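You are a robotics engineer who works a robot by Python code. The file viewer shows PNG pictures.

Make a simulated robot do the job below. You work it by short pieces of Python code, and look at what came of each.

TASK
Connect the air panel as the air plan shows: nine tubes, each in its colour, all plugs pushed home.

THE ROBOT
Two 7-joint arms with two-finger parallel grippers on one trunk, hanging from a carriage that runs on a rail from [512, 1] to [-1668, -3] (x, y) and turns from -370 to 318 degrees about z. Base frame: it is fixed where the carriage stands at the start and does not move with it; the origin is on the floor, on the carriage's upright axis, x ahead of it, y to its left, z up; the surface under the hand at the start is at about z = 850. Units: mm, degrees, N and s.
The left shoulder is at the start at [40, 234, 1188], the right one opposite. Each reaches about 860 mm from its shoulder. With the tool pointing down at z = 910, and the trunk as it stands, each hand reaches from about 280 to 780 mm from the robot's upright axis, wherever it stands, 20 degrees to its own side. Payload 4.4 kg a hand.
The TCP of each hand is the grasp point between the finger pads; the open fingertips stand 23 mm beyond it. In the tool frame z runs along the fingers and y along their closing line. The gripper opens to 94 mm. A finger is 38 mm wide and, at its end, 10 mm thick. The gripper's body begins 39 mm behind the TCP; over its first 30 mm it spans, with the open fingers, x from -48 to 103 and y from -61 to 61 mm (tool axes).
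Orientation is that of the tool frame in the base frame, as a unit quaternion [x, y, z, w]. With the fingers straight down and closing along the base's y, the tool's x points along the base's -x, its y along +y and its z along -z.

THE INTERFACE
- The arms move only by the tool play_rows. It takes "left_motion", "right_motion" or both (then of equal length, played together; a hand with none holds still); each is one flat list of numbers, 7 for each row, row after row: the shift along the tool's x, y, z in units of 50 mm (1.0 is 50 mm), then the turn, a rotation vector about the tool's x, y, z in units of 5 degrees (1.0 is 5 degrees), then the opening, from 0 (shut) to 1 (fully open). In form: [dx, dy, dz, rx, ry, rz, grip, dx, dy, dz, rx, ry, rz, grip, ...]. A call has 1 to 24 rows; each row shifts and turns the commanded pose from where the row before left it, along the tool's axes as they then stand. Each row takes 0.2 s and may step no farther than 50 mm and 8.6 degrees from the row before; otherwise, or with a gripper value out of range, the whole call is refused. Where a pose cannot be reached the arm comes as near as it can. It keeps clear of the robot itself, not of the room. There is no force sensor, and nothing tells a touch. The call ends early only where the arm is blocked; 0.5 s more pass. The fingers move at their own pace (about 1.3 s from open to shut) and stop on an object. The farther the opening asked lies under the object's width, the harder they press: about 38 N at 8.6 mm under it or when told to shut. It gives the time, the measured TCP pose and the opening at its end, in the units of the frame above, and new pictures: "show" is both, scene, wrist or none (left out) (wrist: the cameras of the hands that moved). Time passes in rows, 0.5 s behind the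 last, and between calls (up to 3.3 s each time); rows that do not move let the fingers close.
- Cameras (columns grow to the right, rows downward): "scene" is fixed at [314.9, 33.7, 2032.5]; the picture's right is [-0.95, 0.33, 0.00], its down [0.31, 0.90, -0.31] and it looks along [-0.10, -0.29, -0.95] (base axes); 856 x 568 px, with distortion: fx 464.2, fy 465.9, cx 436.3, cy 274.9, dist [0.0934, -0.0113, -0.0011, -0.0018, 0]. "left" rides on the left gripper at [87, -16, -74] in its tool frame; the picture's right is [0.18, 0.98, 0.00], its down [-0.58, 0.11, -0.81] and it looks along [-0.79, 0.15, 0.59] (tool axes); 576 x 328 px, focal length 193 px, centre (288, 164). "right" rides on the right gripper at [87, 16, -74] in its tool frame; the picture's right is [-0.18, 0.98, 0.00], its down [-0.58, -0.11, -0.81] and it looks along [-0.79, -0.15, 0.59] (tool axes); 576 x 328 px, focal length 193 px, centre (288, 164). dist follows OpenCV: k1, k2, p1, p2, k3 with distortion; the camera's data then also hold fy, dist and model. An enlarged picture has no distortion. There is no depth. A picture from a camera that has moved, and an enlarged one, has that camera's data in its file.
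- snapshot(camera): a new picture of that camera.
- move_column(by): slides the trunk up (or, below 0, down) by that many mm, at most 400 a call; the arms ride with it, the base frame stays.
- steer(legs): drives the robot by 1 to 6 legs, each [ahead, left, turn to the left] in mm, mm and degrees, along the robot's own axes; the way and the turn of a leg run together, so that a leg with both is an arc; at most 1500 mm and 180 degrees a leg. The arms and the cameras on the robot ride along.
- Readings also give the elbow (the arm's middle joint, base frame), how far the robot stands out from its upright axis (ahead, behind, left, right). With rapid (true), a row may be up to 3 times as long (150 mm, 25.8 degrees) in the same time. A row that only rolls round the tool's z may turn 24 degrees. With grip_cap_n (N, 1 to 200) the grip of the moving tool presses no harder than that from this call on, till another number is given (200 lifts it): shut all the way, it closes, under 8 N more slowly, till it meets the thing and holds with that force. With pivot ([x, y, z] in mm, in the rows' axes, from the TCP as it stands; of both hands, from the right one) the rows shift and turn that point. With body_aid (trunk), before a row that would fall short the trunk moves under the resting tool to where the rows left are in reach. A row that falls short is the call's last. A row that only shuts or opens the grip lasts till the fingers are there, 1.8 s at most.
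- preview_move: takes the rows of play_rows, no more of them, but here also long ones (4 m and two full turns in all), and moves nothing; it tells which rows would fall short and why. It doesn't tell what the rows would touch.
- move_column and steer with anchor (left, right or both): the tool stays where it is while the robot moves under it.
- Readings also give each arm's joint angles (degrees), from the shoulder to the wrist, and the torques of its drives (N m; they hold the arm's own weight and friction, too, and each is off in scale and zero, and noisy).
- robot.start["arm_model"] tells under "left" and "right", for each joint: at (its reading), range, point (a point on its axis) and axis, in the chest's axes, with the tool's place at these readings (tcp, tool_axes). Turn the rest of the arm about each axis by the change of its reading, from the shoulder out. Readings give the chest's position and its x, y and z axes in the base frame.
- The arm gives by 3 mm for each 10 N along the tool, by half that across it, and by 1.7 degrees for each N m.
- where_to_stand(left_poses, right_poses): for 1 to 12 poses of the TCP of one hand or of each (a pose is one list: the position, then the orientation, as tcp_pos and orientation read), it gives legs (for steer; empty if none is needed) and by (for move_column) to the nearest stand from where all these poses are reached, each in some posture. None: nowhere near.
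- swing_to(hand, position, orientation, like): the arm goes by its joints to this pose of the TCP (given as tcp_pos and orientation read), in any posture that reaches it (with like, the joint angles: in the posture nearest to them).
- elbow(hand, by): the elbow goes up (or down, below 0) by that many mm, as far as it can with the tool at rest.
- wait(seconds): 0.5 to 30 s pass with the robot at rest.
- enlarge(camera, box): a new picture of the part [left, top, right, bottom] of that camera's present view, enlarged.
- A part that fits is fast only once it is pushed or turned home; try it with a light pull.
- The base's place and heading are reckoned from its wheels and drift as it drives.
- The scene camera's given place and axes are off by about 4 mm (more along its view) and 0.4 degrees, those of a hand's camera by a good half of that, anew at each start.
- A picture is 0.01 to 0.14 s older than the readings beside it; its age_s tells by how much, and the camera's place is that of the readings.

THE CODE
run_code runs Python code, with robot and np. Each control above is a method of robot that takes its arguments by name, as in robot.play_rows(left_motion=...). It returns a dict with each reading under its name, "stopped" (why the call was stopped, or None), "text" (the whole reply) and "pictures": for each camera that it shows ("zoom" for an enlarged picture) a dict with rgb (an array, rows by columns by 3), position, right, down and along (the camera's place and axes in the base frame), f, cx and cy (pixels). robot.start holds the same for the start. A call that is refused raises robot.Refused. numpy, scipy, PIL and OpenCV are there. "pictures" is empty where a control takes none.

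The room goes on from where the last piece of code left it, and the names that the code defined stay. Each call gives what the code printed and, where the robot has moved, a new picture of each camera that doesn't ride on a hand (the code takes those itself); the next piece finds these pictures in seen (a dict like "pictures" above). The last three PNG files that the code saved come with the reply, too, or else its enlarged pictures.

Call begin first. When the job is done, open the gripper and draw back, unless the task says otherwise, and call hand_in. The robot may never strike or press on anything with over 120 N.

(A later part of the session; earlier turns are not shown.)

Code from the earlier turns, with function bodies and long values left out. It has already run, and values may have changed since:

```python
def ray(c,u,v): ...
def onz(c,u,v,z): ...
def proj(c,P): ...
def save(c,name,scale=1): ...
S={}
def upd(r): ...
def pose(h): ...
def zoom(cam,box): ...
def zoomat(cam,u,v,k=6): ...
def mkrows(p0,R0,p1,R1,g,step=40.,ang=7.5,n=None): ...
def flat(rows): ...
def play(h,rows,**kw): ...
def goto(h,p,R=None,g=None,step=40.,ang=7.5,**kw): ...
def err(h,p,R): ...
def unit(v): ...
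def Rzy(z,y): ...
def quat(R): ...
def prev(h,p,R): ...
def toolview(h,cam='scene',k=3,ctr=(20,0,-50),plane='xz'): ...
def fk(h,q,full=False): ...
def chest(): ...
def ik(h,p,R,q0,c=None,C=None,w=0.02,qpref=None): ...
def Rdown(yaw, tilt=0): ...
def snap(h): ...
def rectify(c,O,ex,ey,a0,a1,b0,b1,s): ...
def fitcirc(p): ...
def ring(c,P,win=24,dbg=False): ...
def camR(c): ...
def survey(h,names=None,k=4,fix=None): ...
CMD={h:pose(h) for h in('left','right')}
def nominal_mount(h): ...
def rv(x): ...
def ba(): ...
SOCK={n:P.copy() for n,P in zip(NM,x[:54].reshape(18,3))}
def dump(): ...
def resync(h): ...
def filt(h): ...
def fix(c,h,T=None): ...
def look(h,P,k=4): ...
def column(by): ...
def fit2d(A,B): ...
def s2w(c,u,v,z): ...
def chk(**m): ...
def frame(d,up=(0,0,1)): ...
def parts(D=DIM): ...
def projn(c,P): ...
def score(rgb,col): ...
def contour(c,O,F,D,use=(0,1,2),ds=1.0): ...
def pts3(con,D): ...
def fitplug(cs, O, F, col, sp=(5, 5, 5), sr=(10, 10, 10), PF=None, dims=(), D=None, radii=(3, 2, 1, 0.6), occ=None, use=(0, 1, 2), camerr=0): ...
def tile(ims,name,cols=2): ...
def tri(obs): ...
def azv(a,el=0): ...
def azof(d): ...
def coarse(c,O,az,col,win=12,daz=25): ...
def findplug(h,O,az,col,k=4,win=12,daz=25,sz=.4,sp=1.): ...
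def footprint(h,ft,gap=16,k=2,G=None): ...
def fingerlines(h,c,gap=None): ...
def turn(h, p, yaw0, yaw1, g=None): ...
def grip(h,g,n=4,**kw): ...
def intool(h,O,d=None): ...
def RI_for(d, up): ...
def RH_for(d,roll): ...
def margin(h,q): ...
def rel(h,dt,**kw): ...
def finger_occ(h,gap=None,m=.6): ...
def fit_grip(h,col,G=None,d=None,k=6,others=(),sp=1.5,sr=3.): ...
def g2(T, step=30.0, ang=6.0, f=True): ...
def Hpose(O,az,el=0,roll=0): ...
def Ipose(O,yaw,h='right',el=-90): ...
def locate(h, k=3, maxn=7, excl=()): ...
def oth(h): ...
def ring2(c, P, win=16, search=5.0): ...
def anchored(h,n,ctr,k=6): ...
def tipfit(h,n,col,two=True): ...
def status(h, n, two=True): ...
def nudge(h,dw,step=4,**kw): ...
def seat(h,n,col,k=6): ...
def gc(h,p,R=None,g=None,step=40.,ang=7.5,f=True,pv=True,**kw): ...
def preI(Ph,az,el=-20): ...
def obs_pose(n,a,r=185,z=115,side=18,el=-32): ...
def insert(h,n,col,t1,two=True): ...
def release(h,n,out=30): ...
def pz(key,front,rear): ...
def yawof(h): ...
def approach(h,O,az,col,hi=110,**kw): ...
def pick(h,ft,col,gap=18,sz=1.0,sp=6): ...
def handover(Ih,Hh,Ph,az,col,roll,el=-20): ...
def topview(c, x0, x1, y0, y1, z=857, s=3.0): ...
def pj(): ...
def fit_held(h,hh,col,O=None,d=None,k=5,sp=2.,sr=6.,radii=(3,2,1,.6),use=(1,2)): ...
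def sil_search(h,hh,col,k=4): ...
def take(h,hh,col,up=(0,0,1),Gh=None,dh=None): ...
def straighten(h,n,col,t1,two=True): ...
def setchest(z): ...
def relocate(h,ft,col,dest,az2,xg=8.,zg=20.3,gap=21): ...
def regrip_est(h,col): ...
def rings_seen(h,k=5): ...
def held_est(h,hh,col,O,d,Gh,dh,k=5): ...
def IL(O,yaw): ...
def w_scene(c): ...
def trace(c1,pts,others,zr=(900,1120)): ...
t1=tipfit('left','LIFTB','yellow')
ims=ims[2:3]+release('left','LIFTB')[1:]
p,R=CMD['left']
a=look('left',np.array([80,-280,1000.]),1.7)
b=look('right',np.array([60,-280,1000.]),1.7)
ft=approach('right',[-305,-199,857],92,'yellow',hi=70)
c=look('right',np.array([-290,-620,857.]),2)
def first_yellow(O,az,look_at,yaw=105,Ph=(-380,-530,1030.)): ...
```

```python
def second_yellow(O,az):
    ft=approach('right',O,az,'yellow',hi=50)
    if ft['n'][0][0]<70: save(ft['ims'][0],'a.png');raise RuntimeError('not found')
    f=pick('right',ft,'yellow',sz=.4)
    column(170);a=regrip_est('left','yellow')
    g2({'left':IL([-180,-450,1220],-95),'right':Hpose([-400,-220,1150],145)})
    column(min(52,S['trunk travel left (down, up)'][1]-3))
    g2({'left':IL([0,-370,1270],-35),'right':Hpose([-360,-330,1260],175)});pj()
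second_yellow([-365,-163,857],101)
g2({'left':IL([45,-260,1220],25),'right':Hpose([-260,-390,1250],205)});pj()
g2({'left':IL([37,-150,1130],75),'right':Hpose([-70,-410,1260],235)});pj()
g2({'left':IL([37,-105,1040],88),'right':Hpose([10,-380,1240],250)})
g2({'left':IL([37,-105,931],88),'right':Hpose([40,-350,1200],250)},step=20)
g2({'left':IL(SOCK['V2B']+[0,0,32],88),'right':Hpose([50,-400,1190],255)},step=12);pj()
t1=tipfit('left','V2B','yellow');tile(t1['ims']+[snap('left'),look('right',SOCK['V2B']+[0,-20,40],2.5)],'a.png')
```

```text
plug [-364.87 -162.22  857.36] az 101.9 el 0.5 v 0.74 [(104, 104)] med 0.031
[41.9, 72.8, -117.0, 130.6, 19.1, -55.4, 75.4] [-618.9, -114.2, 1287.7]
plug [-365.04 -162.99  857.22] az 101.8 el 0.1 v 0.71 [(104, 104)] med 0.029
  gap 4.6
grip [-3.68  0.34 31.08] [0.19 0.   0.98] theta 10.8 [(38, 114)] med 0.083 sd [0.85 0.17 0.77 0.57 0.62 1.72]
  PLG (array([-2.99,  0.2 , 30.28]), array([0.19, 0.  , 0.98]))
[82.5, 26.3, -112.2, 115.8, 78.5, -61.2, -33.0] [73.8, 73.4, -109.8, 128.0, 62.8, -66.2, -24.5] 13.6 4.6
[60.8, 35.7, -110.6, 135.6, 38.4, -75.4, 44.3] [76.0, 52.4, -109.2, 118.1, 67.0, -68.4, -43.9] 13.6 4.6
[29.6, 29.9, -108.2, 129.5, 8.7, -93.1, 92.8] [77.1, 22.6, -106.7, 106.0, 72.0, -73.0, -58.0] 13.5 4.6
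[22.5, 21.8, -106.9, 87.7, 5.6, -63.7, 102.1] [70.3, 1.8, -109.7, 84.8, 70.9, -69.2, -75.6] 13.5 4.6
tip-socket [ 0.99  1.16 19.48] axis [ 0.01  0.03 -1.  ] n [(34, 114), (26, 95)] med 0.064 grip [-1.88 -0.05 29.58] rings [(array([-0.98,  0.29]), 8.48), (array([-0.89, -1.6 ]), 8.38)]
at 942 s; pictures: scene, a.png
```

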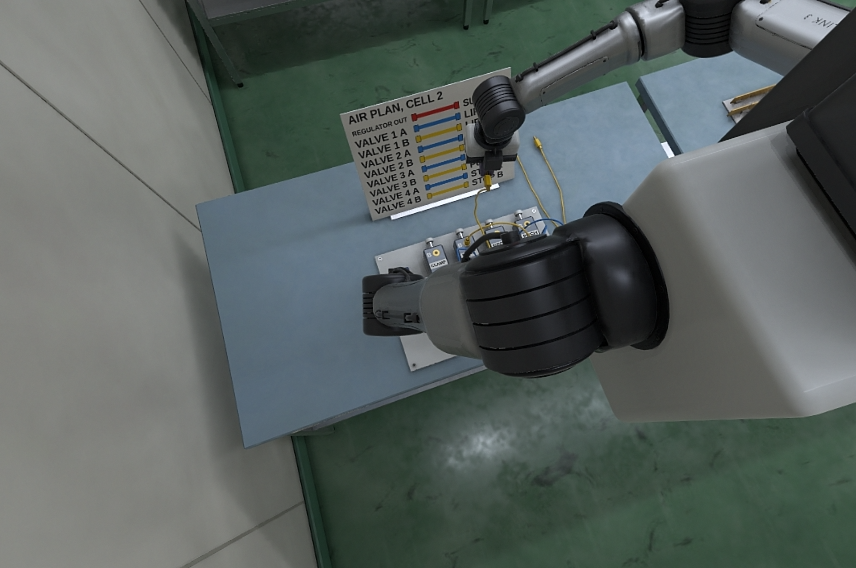

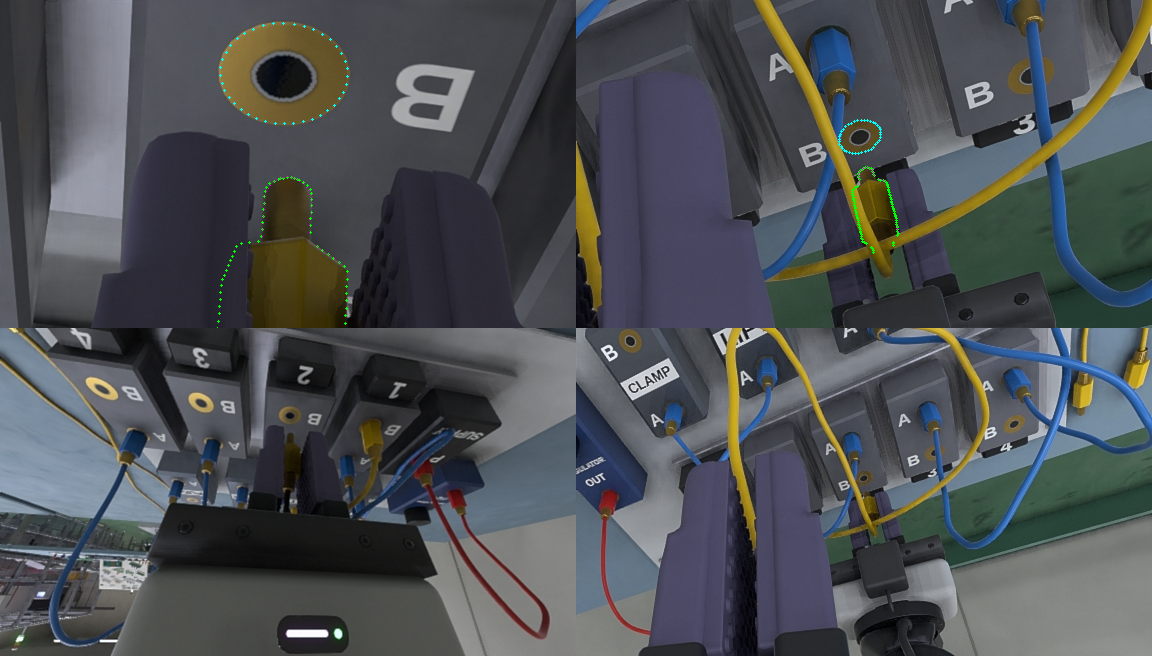

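```python
im1=insert('left','V2B','yellow',t1)
im1=im1[2:3]+release('left','V2B')[:1]
p,R=CMD['left'];gc('left',p+[50,45,90],R)
gc('left',[260,-170,1150],Rdown(20,10),g=.6)
Ph=[0,-420,1220.]
gc('right',*Hpose(Ph,240,-8,10),step=20)
gc('left',[250,-300,1240],Rdown(-40,0),g=.6)
gc('left',[170,-360,1260],Rdown(-100,-35))
gc('left',*preI(Ph,240,-8),g=.6)
tile(im1+[snap('left'),look('left',np.array(Ph),4)],'b.png')
ims=take('left','right','yellow')
```

```text
tip-socket [-0.78 -0.47  8.75] axis [-0.    0.01 -1.  ] n [(27, 113), (14, 95)] med 0.051 grip [-1.36 -0.06 28.71] rings [(array([-0.39,  1.27]), 8.39), (array([-0.48, -1.29]), 8.38)]
  entry give [-0.85 -0.31  0.01]
  pushed: height of front above ring by reading -0.2 [-0.45  0.69  9.81] [2.11, 0.97, 2.01, -0.45, 0.28, 1.26, -0.24]
in holder [-22.12  -1.12  17.08] [ 1.   -0.   -0.03] in taker [-42.07  -0.98 103.88] [0.21 0.   0.98] [(79, 82)] med 0.042
  depth size 221.2 kin 222.8
in holder [-21.52  -1.22  18.38] [1. 0. 0.] in taker [-3.4  -0.62 31.74] [ 0.15 -0.    0.99] [(81, 85)] med 0.042
  depth size 140.9 kin 141.2
  corr [-0.55 -0.59  1.61]
  gap 13.2
grip [-3.47 -0.04 30.46] [ 0.15 -0.01  0.99] theta 8.7 [(48, 114)] med 0.071 sd [1.01 0.2  0.91 0.31 0.68 1.68]
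  PLG (array([-3.2 , -0.09, 30.14]), array([ 0.15, -0.01,  0.99]))
at 971 s; pictures: scene, b.png
```

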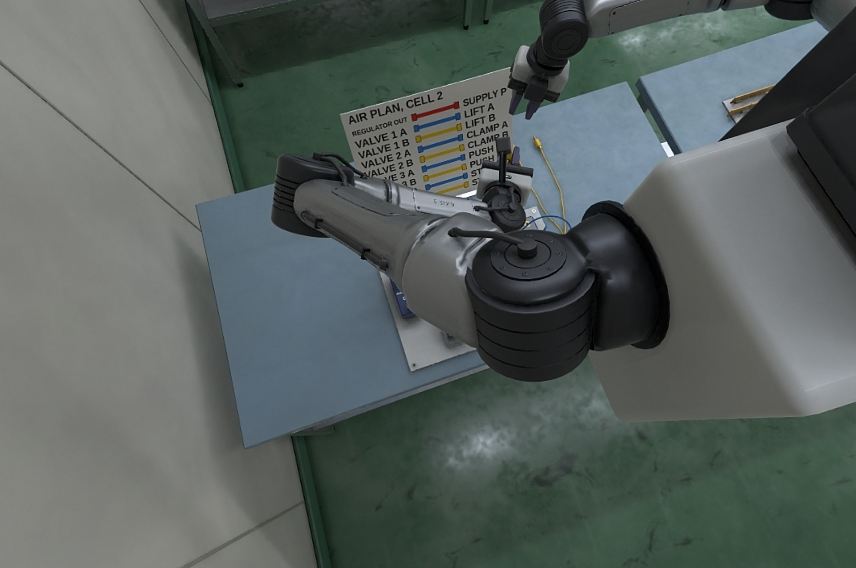

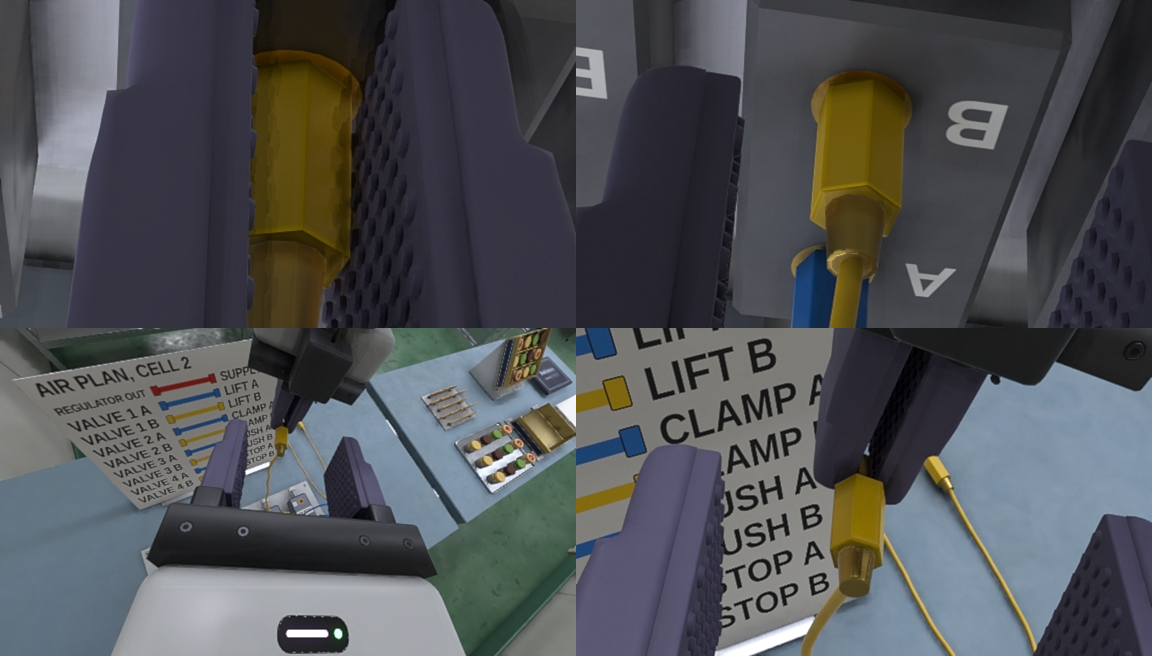

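```python
gc('right',[-150,-470,1210],Rdown(220,10))
gc('left',*IL([70,-370,1230],-100),step=20)
gc('left',*IL([165,-380,1170],-80),step=20);a=regrip_est('left','yellow')
gc('left',*IL(SOCK['CLAMPB']+[12,-30,110],-75),step=20)
gc('left',*IL(SOCK['CLAMPB']+[8,-25,34],-75),step=20)
gc('left',*IL(SOCK['CLAMPB']+[0,0,32],-75),step=12)
gc('right',*obs_pose('CLAMPB',203,r=225,z=150,side=-22,el=-25));pj()
t1=tipfit('left','CLAMPB','yellow');tile(t1['ims']+[snap('left'),snap('right')],'a.png')
```

```text
grip [-3.12  0.02 29.99] [ 0.16 -0.    0.99] theta 9.0 [(31, 115)] med 0.033 sd [0.95 0.2  0.85 0.27 0.71 1.14]
  PLG (array([-3.22,  0.04, 30.11]), array([ 0.16, -0.  ,  0.99]))
[49.5, 23.6, -118.8, 62.1, 79.5, -39.3, -113.9] [48.7, 17.6, -96.3, 65.3, 79.2, -39.4, -46.7] 13.2 23.5
tip-socket [ 1.32  0.05 18.74] axis [ 0.02 -0.01 -1.  ] n [(28, 114), (39, 114)] med 0.062 grip [-3.2   0.05 30.35] rings [(array([-1.27, -0.04]), 8.46), (array([-0.12, -1.55]), 8.45)]
at 983 s; pictures: scene, a.png
```

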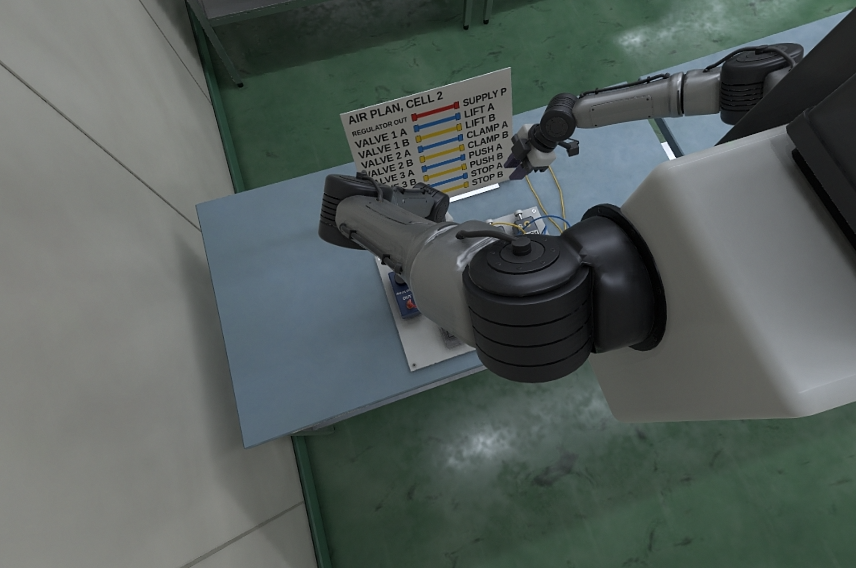

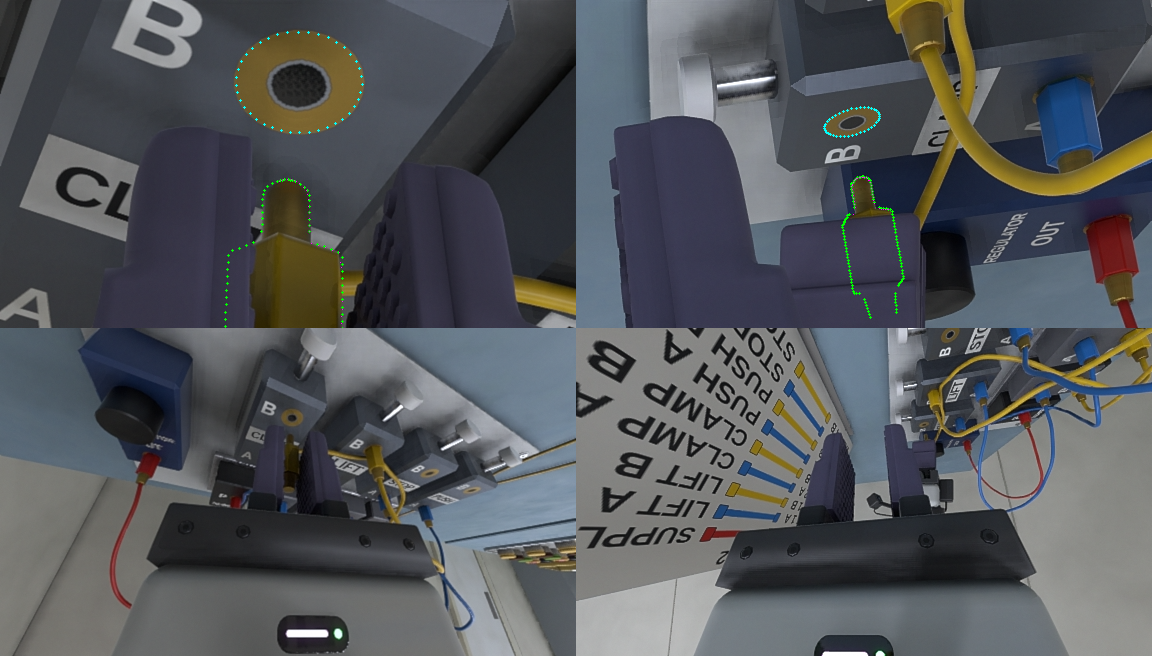

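```python
ims=insert('left','CLAMPB','yellow',t1)
ims=ims[2:3]+release('left','CLAMPB')[1:]
p,R=CMD['left'];gc('left',p+[20,-20,150],R,g=1)
gc('right',[-170,-440,1180],Rdown(220,5),g=1)
gc('left',[150,-400,1190],Rdown(-25,0))
gc('right',[-170,-280,1170],Rdown(180,-5));pj()
VA=look('right',np.array([-10,-280,960.]),1.7);VB=look('left',np.array([-20,-280,960.]),1.7)
tile(ims,'b.png');save(np.hstack([VA['rgb'],VB['rgb']]),'a.png',1.3)
```

```text
tip-socket [-1.28 -0.49  7.8 ] axis [-0.01 -0.01 -1.  ] n [(28, 114), (40, 114)] med 0.060 grip [-3.11 -0.19 30.53] rings [(array([-0.03,  0.49]), 8.46), (array([ 1.78, -1.43]), 8.47)]
  entry give [-0.02 -0.87  1.48]
  pushed: height of front above ring by reading -1.4 [-0.02 -0.57  8.58] [14.39, 2.39, 3.65, -2.69, -0.84, 2.33, -0.2]
[70.4, 41.3, -113.7, 110.0, 60.5, -62.7, -35.0] [55.8, 35.4, -109.5, 121.3, 44.5, -79.8, 6.6] 93.7 94.0
at 998 s; pictures: scene, b.png, a.png
```

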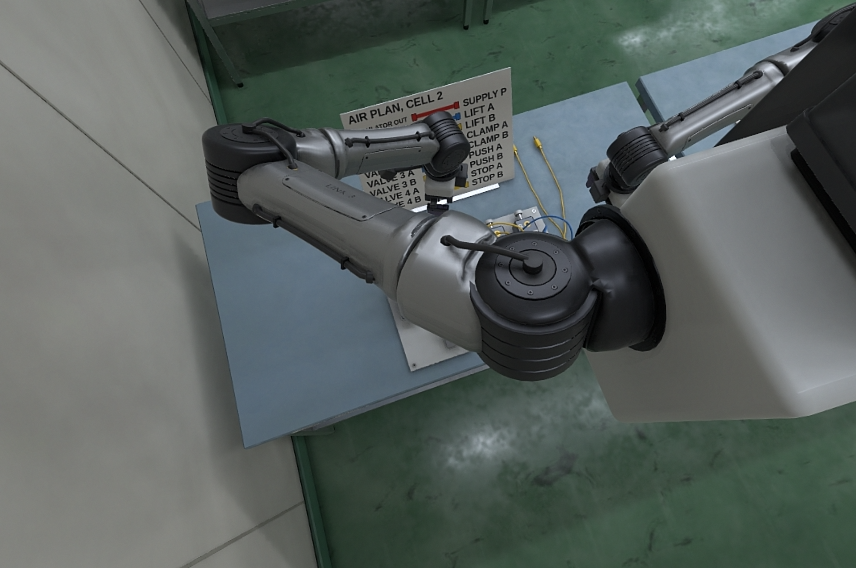

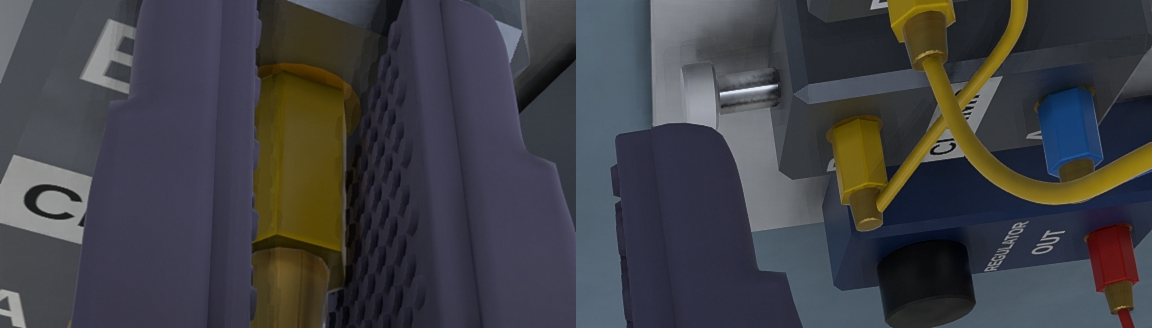

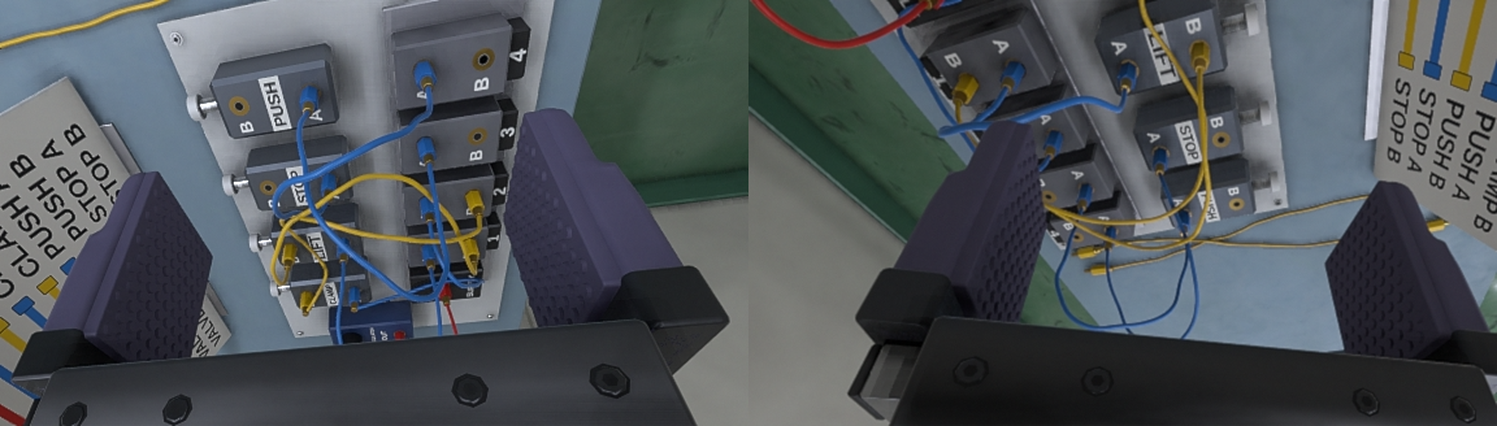

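```python
gc('left',[100,-430,1190],Rdown(-100,-20),g=.6)
gc('right',[-290,-480,1080],Rdown(240))
setchest(1315)
first_yellow([-232,-636,857],-88,(-215,-200),80,Ph=(-385,-535,1035.))
```

```text
plug [-230.5  -636.37  857.97] az -85.8 el -0.1 v 0.71 [(108, 108)] med 0.078
[76.1, 17.7, -107.6, 48.6, 94.4, -65.3, -150.7] [-359.2, -390.2, 1218.3]
plug [-229.1  -635.98  858.57] az -86.0 el 0.2 v 0.69 [(104, 104)] med 0.026
  gap 4.7
handover [87.8, 57.2, -106.0, 82.5, 114.7, -67.2, -106.8] [91.0, -10.6, -108.4, 83.4, 29.3, -37.0, -99.8] 4.7
in holder [-20.23  -1.42  17.26] [ 1.   -0.02 -0.04] in taker [-41.77  -1.64 106.07] [ 0.22 -0.01  0.98] [(82, 82)] med 0.042
  depth size 222.7 kin 223.0
in holder [-19.77  -0.9   17.57] [ 1.   -0.03 -0.05] in taker [-3.15  0.39 31.97] [ 0.21 -0.01  0.98] [(87, 87)] med 0.040
  depth size 141.1 kin 140.8
  corr [0.   0.37 1.49]
  gap 13.4
grip [-3.96  0.01 29.47] [ 0.15 -0.01  0.99] theta 8.4 [(31, 114)] med 0.034 sd [0.98 0.2  0.87 0.43 0.6  1.4 ]
  PLG (array([-3.95,  0.01, 29.46]), array([ 0.15, -0.01,  0.99]))
[69.3, -20.4, -112.2, 53.4, 12.4, -23.1, -98.9] [47.3, 50.3, -108.7, 133.7, 32.8, -77.2, 105.0] 13.4 93.9
at 1045 s; pictures: scene, b.png, a.png
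```

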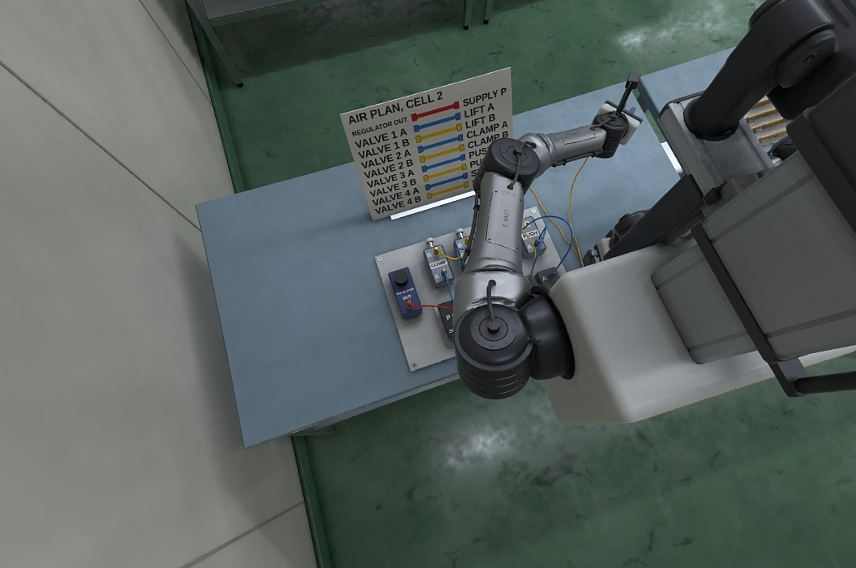

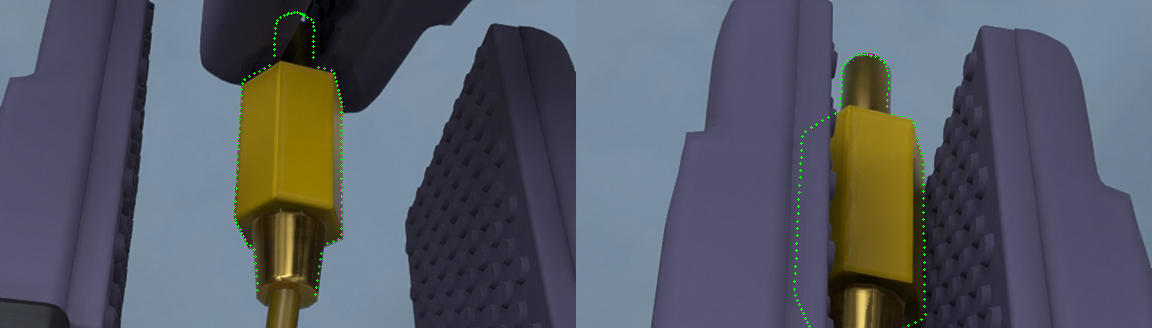

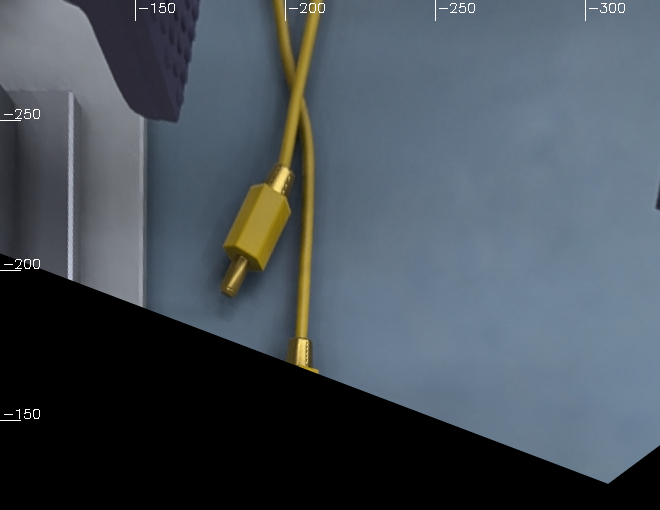

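```python
ft=approach('right',[-186,-204,857],66,'yellow',hi=60)
if ft['n'][0][0]<70: raise RuntimeError('nf')
relocate('right',ft,'yellow',[-320,-180],90)
second_yellow([-320,-180,857],90)
g2({'left':IL([-20,-260,1220],25),'right':Hpose([-320,-390,1250],205)});pj()
g2({'left':IL([-29,-150,1130],75),'right':Hpose([-140,-410,1260],235)});pj()
g2({'left':IL([-29,-105,1040],88),'right':Hpose([-50,-380,1240],250)})
g2({'left':IL([-29,-105,931],88),'right':Hpose([-20,-350,1200],250)},step=20)
g2({'left':IL(SOCK['V3B']+[0,0,32],88),'right':Hpose([-10,-400,1190],255)},step=12);pj()
tile([snap('left'),look('right',SOCK['V3B']+[0,-20,40],2.5)],'b.png')
t1=tipfit('left','V3B','yellow');tile(t1['ims'],'a.png')
```

```text
plug [-185.   -203.05  857.36] az 64.5 el -0.2 v 0.69 [(97, 109)] med 0.028
[38.8, 41.3, -105.6, 129.4, 28.2, -81.9, 122.2] [-495.9, -220.9, 1156.4]
  gap 13.7
plug [-319.94 -180.24  857.31] az 90.2 el 0.4 v 0.76 [(109, 109)] med 0.034
[45.7, 65.0, -118.4, 133.0, 21.5, -62.8, 91.5] [-599.3, -156.2, 1255.6]
plug [-320.67 -181.27  857.56] az 90.4 el -0.2 v 0.74 [(107, 107)] med 0.029
  gap 4.9
grip [-3.91  0.08 29.5 ] [ 0.15 -0.01  0.99] theta 8.5 [(31, 114)] med 0.021 sd [0.98 0.2  0.87 0.42 0.6  1.37]
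  PLG (array([-3.9 ,  0.08, 29.49]), array([ 0.15, -0.01,  0.99]))
[81.0, 26.9, -107.8, 117.8, 76.6, -67.5, -31.4] [78.5, 74.2, -112.2, 129.5, 64.8, -67.2, -24.3] 13.4 4.9
[62.0, 22.9, -107.1, 131.4, 45.8, -82.5, 49.6] [81.3, 60.9, -113.2, 118.8, 69.6, -65.7, -51.9] 13.4 4.9
[33.5, 17.4, -108.1, 125.4, 18.4, -98.9, 97.5] [81.7, 32.7, -110.0, 112.4, 73.3, -70.7, -61.6] 13.4 4.9
[25.2, 13.3, -109.0, 85.2, 12.4, -67.6, 103.0] [74.7, 10.4, -112.4, 94.9, 71.4, -67.2, -74.0] 13.4 4.9
tip-socket [ 1.57  2.42 19.12] axis [ 0. -0. -1.] n [(34, 114), (60, 92)] med 0.112 grip [-3.26  0.01 29.3 ] rings [(array([-1.47, -1.66]), 8.52), (array([-0.33, -2.46]), 8.44)]
at 1085 s; pictures: scene, b.png, a.png
```

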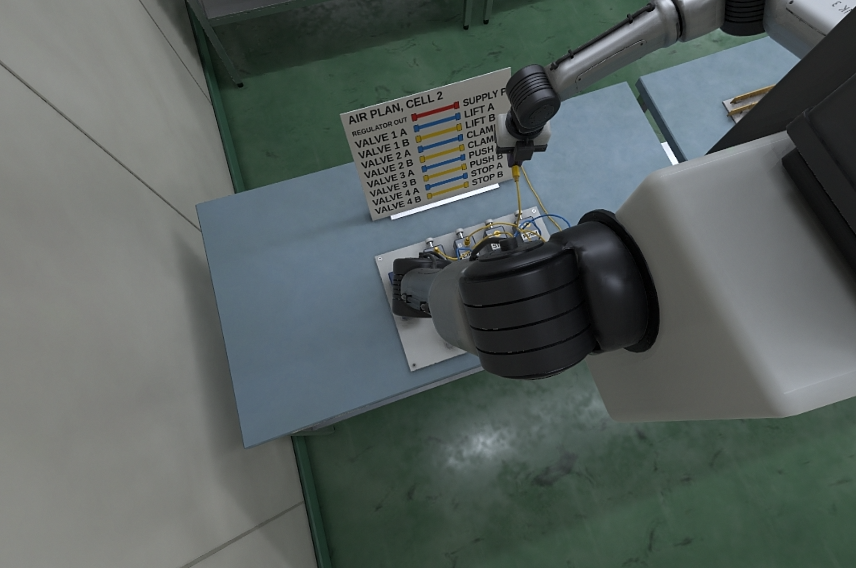

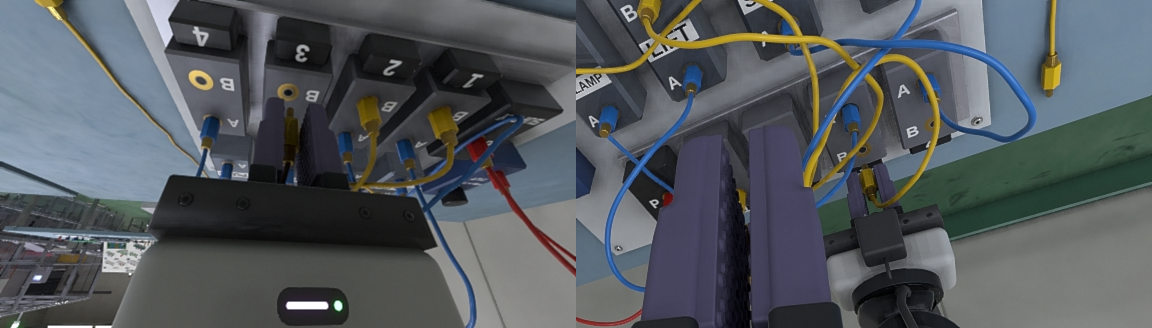

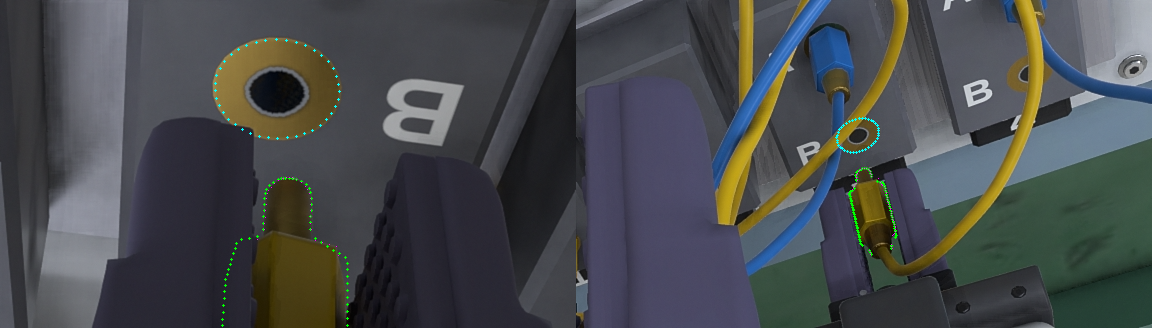

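```python
im1=insert('left','V3B','yellow',t1)
im1=im1[2:3]+release('left','V3B')[:1]
p,R=CMD['left'];gc('left',p+[40,45,90],R)
gc('left',[170,-170,1170],Rdown(25,15),g=1)
a=look('left',np.array([-40,-290,1060.]),1.8)
Ph=[-70,-410,1230.]
gc('right',*Hpose(Ph,240,-8,10),step=15)
b=look('left',np.array([-40,-290,1060.]),1.8)
tile(im1+[a,b],'a.png')
```

```text
tip-socket [-0.16 -1.12  8.34] axis [ 0.01 -0.03 -1.  ] n [(24, 110), (54, 95)] med 0.110 grip [-3.18  0.04 28.95] rings [(array([-1.22, -0.7 ]), 8.39), (array([-0.3 , -2.63]), 8.45)]
  entry give [ 0.9  -1.27  1.49]
  pushed: height of front above ring by reading -0.8 [ 1.1  -0.27  9.19] [3.48, -2.23, 2.63, -0.18, 0.07, 1.35, -0.2]
at 1098 s; pictures: scene, a.png
```

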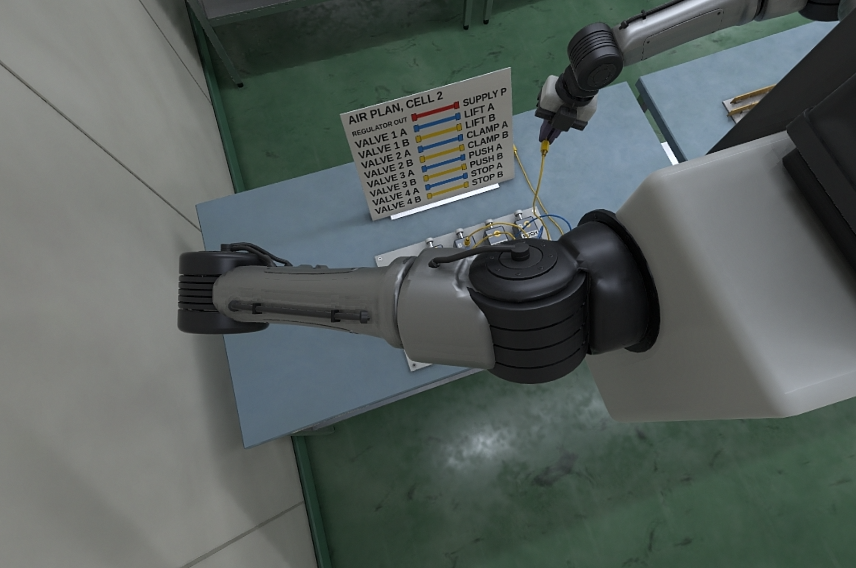

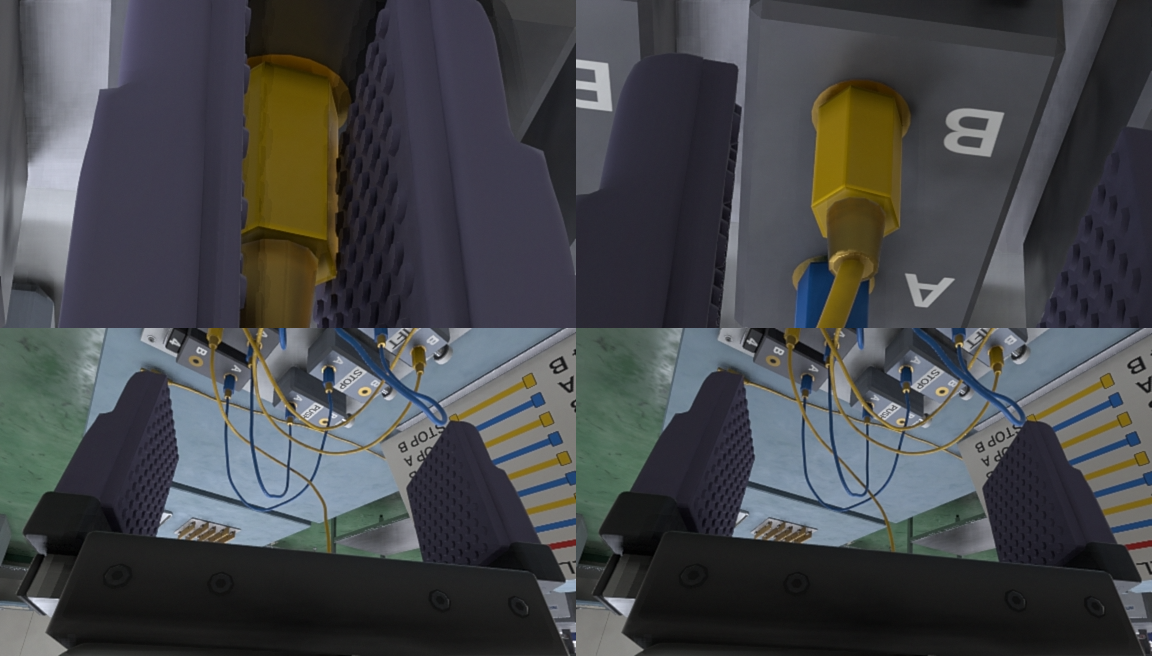

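```python
gc('left',[200,-300,1240],Rdown(-40,0),g=.6)
gc('left',[100,-350,1270],Rdown(-100,-35))
gc('left',*preI(Ph,240,-8),g=.6)
ims=take('left','right','yellow')
gc('right',[-270,-450,1260],Rdown(215,10))
gc('left',*IL([-92,-410,1220],-100),step=20);a=regrip_est('left','yellow')
column(-105)
gc('left',*IL(SOCK['PUSHB']+[-5,-35,110],-98),step=20)
gc('left',*IL(SOCK['PUSHB']+[-5,-30,34],-98),step=20)
gc('left',*IL(SOCK['PUSHB']+[0,0,32],-98),step=12)
gc('right',*obs_pose('PUSHB',180,r=205,z=120,side=-22,el=-28));pj()
tile([snap('left'),snap('right')],'b.png')
t1=tipfit('left','PUSHB','yellow');tile(t1['ims'],'a.png')
```

```text
in holder [-17.89  -0.04  16.43] [ 1.   -0.01 -0.07] in taker [-40.56   0.36 108.44] [0.24 0.   0.97] [(81, 81)] med 0.028
  depth size 224.1 kin 223.0
in holder [-17.67  -0.11  16.5 ] [ 1.   -0.02 -0.08] in taker [-3.48  0.01 32.77] [ 0.22 -0.01  0.97] [(85, 85)] med 0.045
  depth size 141.8 kin 140.7
  corr [ 0.07 -0.1   1.83]
  gap 13.5
grip [-3.78 -0.04 29.86] [ 0.15 -0.01  0.99] theta 8.8 [(31, 114)] med 0.035 sd [0.98 0.2  0.88 0.43 0.73 1.37]
  PLG (array([-3.66, -0.06, 29.73]), array([ 0.15, -0.01,  0.99]))
grip [-3.25 -0.18 29.42] [ 0.17 -0.01  0.99] theta 9.6 [(31, 111)] med 0.026 sd [0.74 0.17 0.63 0.47 0.56 1.41]
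  PLG (array([-3.59, -0.11, 29.8 ]), array([ 0.17, -0.01,  0.99]))
[55.5, 0.3, -111.0, 66.6, 72.6, -63.5, -111.9] [52.0, 61.9, -104.0, 104.9, 65.1, -24.6, -19.4] 13.5 23.4
tip-socket [-0.58  2.55 19.01] axis [-0.   -0.02 -1.  ] n [(36, 113), (44, 119)] med 0.073 grip [-3.62  0.01 29.78] rings [(array([ 0.47, -2.73]), 8.46), (array([ 1.19, -2.9 ]), 8.45)]
at 1126 s; pictures: scene, b.png, a.png
```

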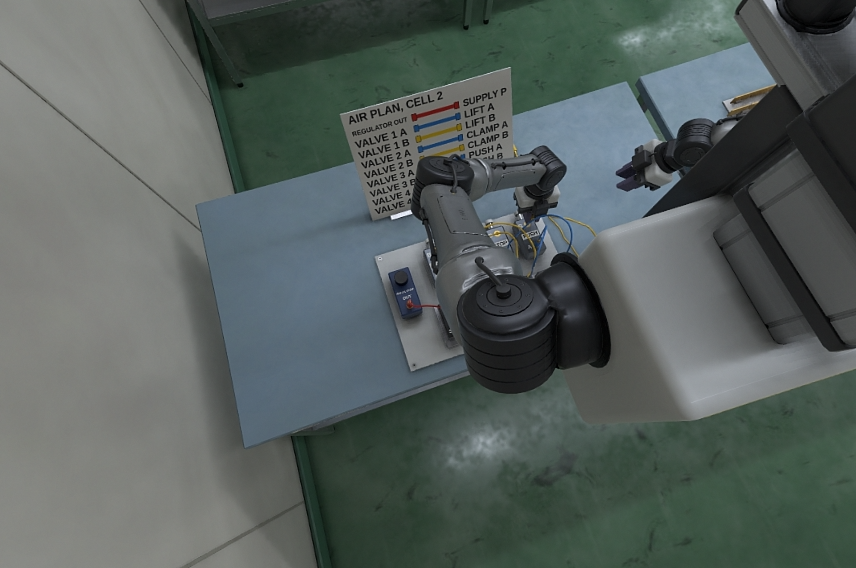

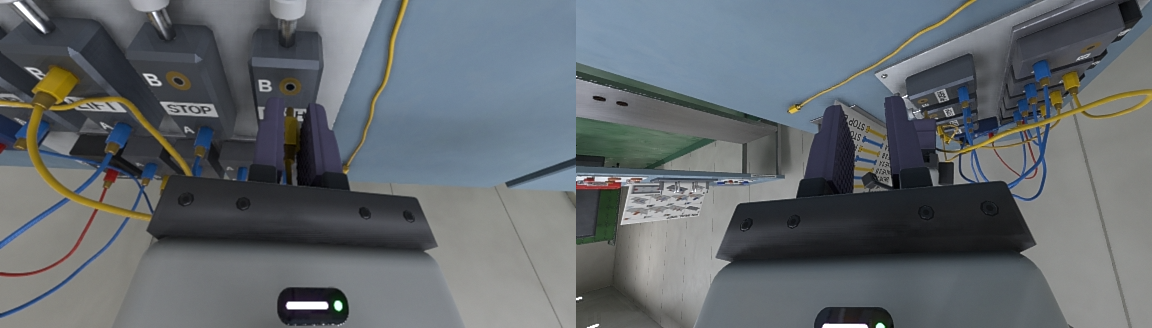

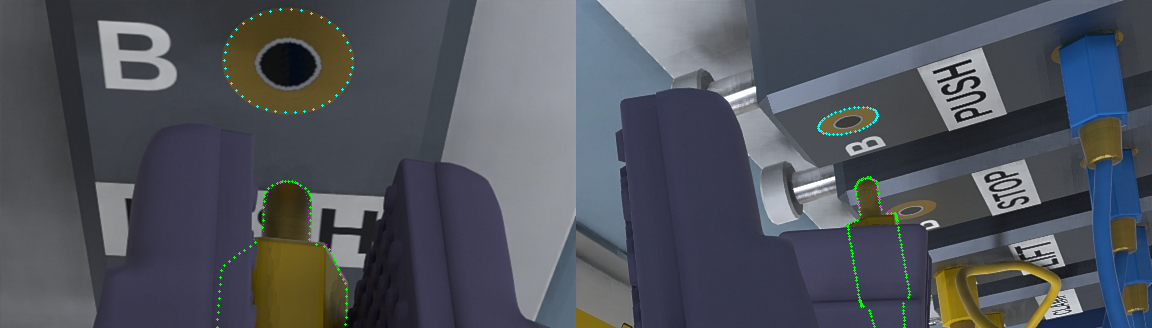

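```python
ims=insert('left','PUSHB','yellow',t1)
ims=ims[2:3]+release('left','PUSHB')[1:]
p,R=CMD['left'];gc('left',p+[20,-20,150],R,g=1)
gc('left',[60,-400,1190],Rdown(-35,0))
gc('right',[-280,-230,1080],Rdown(170,5),g=1);pj()
VA=look('right',np.array([-110,-240,930.]),1.7);VB=look('left',np.array([-90,-250,940.]),1.7)
tile(ims,'b.png');save(np.hstack([VA['rgb'],VB['rgb']]),'a.png',1.3)
```

```text
tip-socket [ 0.17 -0.44  9.34] axis [-0.    0.03 -1.  ] n [(25, 113), (42, 120)] med 0.074 grip [-2.64 -0.2  28.26] rings [(array([ 0.34, -2.84]), 8.39), (array([ 1.35, -1.65]), 8.45)]
  entry give [-0.75  0.9   1.83]
  pushed: height of front above ring by reading 0.5 [ 0.35  0.5  10.53] [13.59, -3.72, 3.92, -1.95, -1.06, 2.6, -0.24]
[75.5, 33.4, -101.3, 118.2, 69.7, -79.1, -36.5] [49.1, 62.6, -106.1, 134.5, 36.5, -65.5, 4.1] 94.0 93.8
at 1139 s; pictures: scene, b.png, a.png
```

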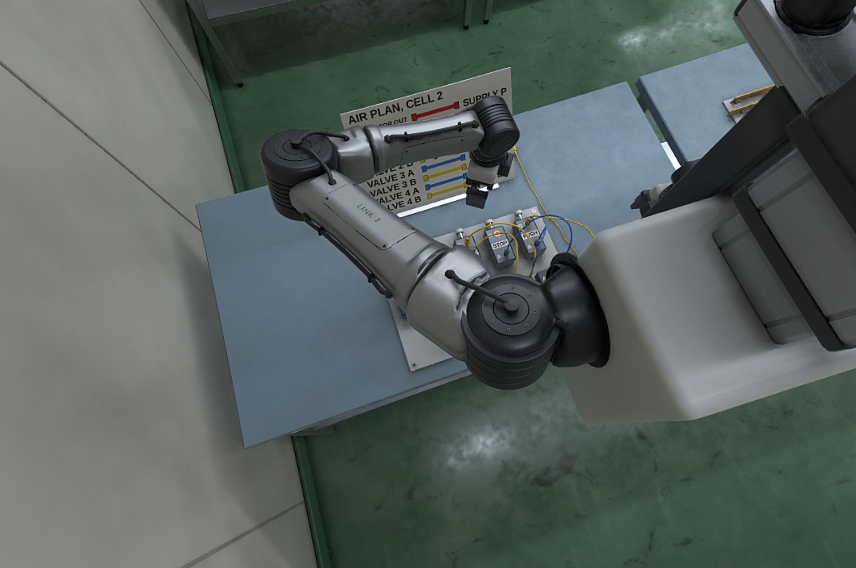

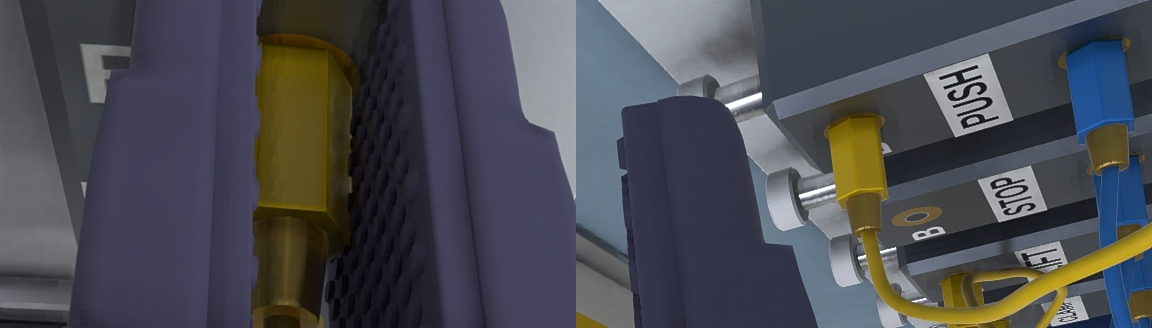

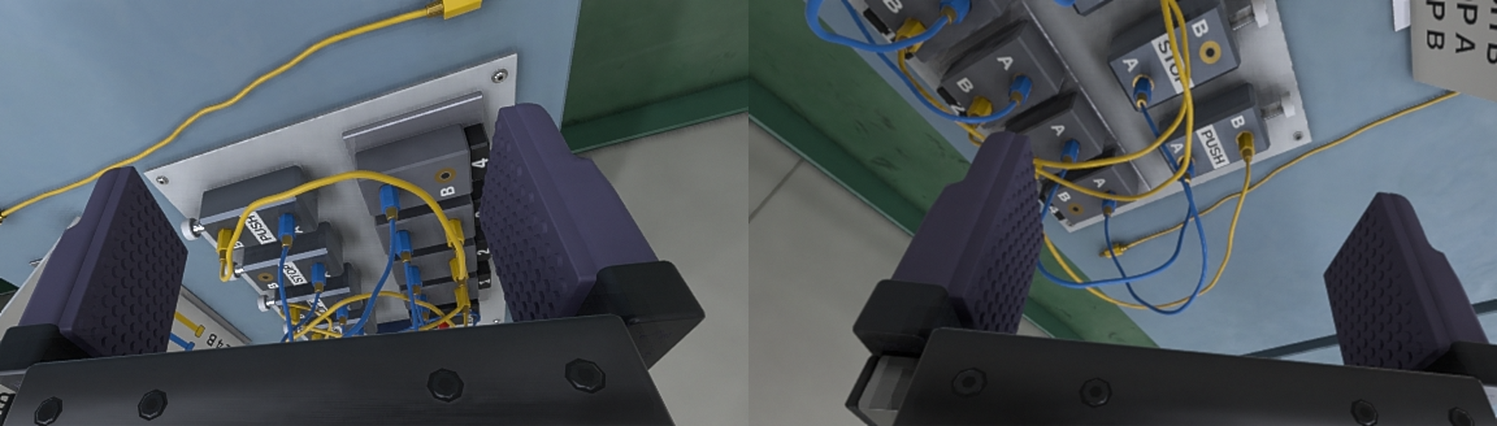

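```python
gc('left',[100,-430,1190],Rdown(-100,-20),g=.6)
gc('right',[-300,-200,1010],Rdown(120))
setchest(1425)
gc('right',[-270,-130,925],Rdown(95),g=.75)
ft=approach('right',[-205,-143,857],86,'yellow',hi=50)
if ft['n'][0][0]<70: save(ft['ims'][0],'a.png');raise RuntimeError('nf')
relocate('right',ft,'yellow',[-490,-140],125)
gc('right',[-450,-280,1000],Rdown(170),g=.75)
gc('right',[-300,-480,1000],Rdown(250))
setchest(1345)
gc('right',[-250,-520,960],Rdown(268))
c=look('right',np.array([-215,-540,857.]),1.7)
save(topview(c,-330,-110,-620,-450),'a.png');pj()
```

```text
plug [-203.86 -143.8   857.33] az 88.2 el 0.3 v 0.77 [(110, 110)] med 0.053
[17.5, 46.7, -94.7, 128.0, 14.3, -80.7, 94.5] [-523.3, -117.1, 1165.0]
  gap 13.7
[102.4, 42.5, -106.1, 131.9, 71.5, -75.1, -96.8] [72.5, 38.6, -102.5, 91.2, 75.1, -67.6, -121.6] 56.0 70.7
at 1169 s; pictures: scene, a.png
```

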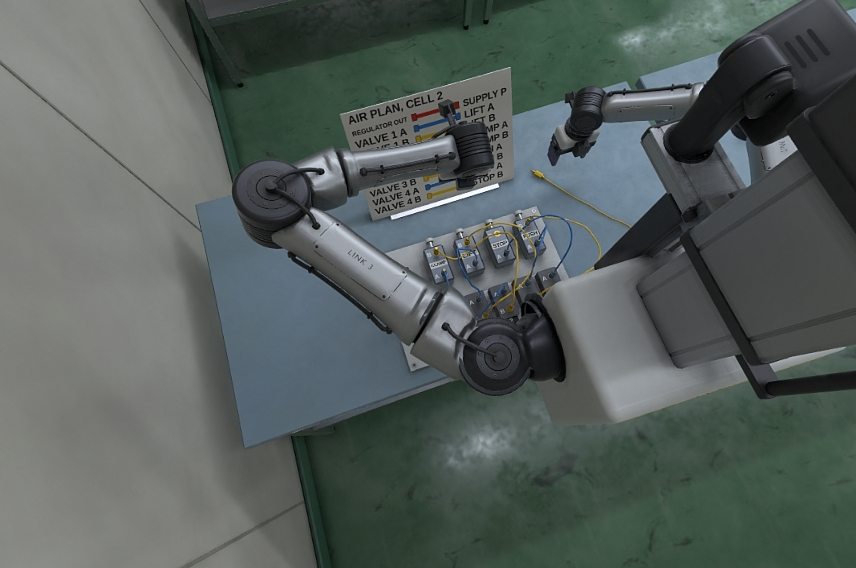

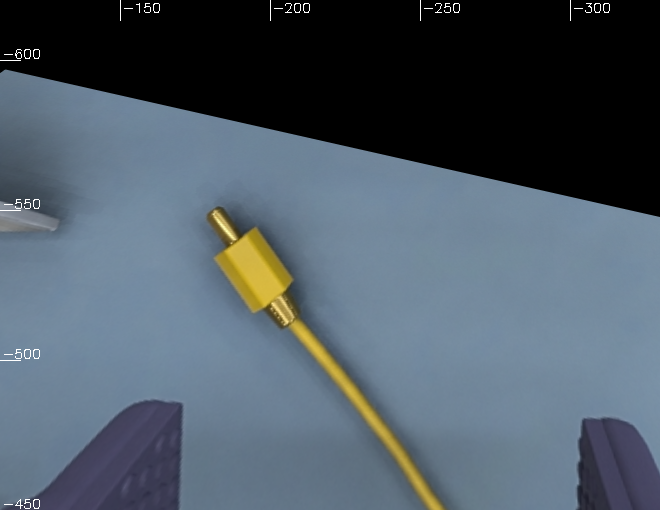

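```python
h='right';O=np.array([-188,-539,857.]);az=-57;R=Rdown(az+180);G=np.array([-11.,0,20.3])
turn(h,O-R@G+[-15,10,75],268,az+180,g=.6)
gc(h,O-R@G+[0,0,40],R)
ft=findplug(h,O,az,'yellow')
if ft['n'][0][0]<70: save(ft['ims'][0],'a.png');raise RuntimeError('nf')
O=ft['O'];R=Rdown(ft['az']+180)
gc(h,O-R@G+[0,0,22],R,g=21/94,step=20);grip(h,21/94,4)
gc(h,O-R@G,R,step=8);g=grip(h,0,6);print(g);assert 12<g<15.5
gc(h,CMD[h][0]+[0,0,20],step=10);R=Rdown(92);D=np.array([-300,-585,857.])
gc(h,D-R@G+[0,0,20],R,step=20);gc(h,D-R@G+[0,0,.3],R,step=7,f=False)
grip(h,21/94,3);gc(h,CMD[h][0]+[0,0,30],step=12)
turn(h,[-300,-590,960],92,268)
first_yellow([-300,-585,857],-88,(-440,-170),115)
```

```text
plug [-188.96 -538.42  857.55] az -54.6 el -0.2 v 0.80 [(114, 114)] med 0.051
13.6
plug [-301.22 -588.57  857.59] az -87.8 el 0.1 v 0.78 [(109, 109)] med 0.041
[67.3, 31.3, -95.5, 63.1, 79.6, -66.1, -147.7] [-438.2, -346.1, 1220.7]
plug [-300.22 -587.83  857.85] az -87.6 el -0.0 v 0.75 [(105, 105)] med 0.031
  gap 4.4
handover [70.1, 56.6, -86.3, 81.3, 103.4, -70.6, -105.0] [82.3, -9.3, -106.3, 82.2, 23.1, -38.5, -103.2] 0.1
in holder [-20.3   0.   17.3] [1. 0. 0.] in taker [-42.56   0.19 106.03] [0.17 0.   0.98] [(0, 81)] med 9.000
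  depth size 223.3 kin 223.3
Traceback (most recent call last):
  File "code107", line 14, in <module>
    first_yellow([-300,-585,857],-88,(-440,-170),115)
    ~~~~~~~~~~~~^^^^^^^^^^^^^^^^^^^^^^^^^^^^^^^^^^^^^
  File "code96", line 7, in first_yellow
    ims=handover('left','right',list(Ph),215,'yellow',10)
  File "code51", line 18, in handover
    return take(Ih,Hh,col)
  File "code63", line 14, in take
    if np.linalg.norm(intool(hh,O)-Gh)>6 or f1['n'][0][0]<55 or f1['med']>.12 or f1['F'][:,2]@(R@dh)<.985: save(f1['ims'][0],'a.png');raise RuntimeError('plug not where expected')
                                                                                                                                      ^^^^^^^^^^^^^^^^^^^^^^^^^^^^^^^^^^^^^^^^^^^^^
RuntimeError: plug not where expected
at 1206 s; pictures: scene, a.png
```

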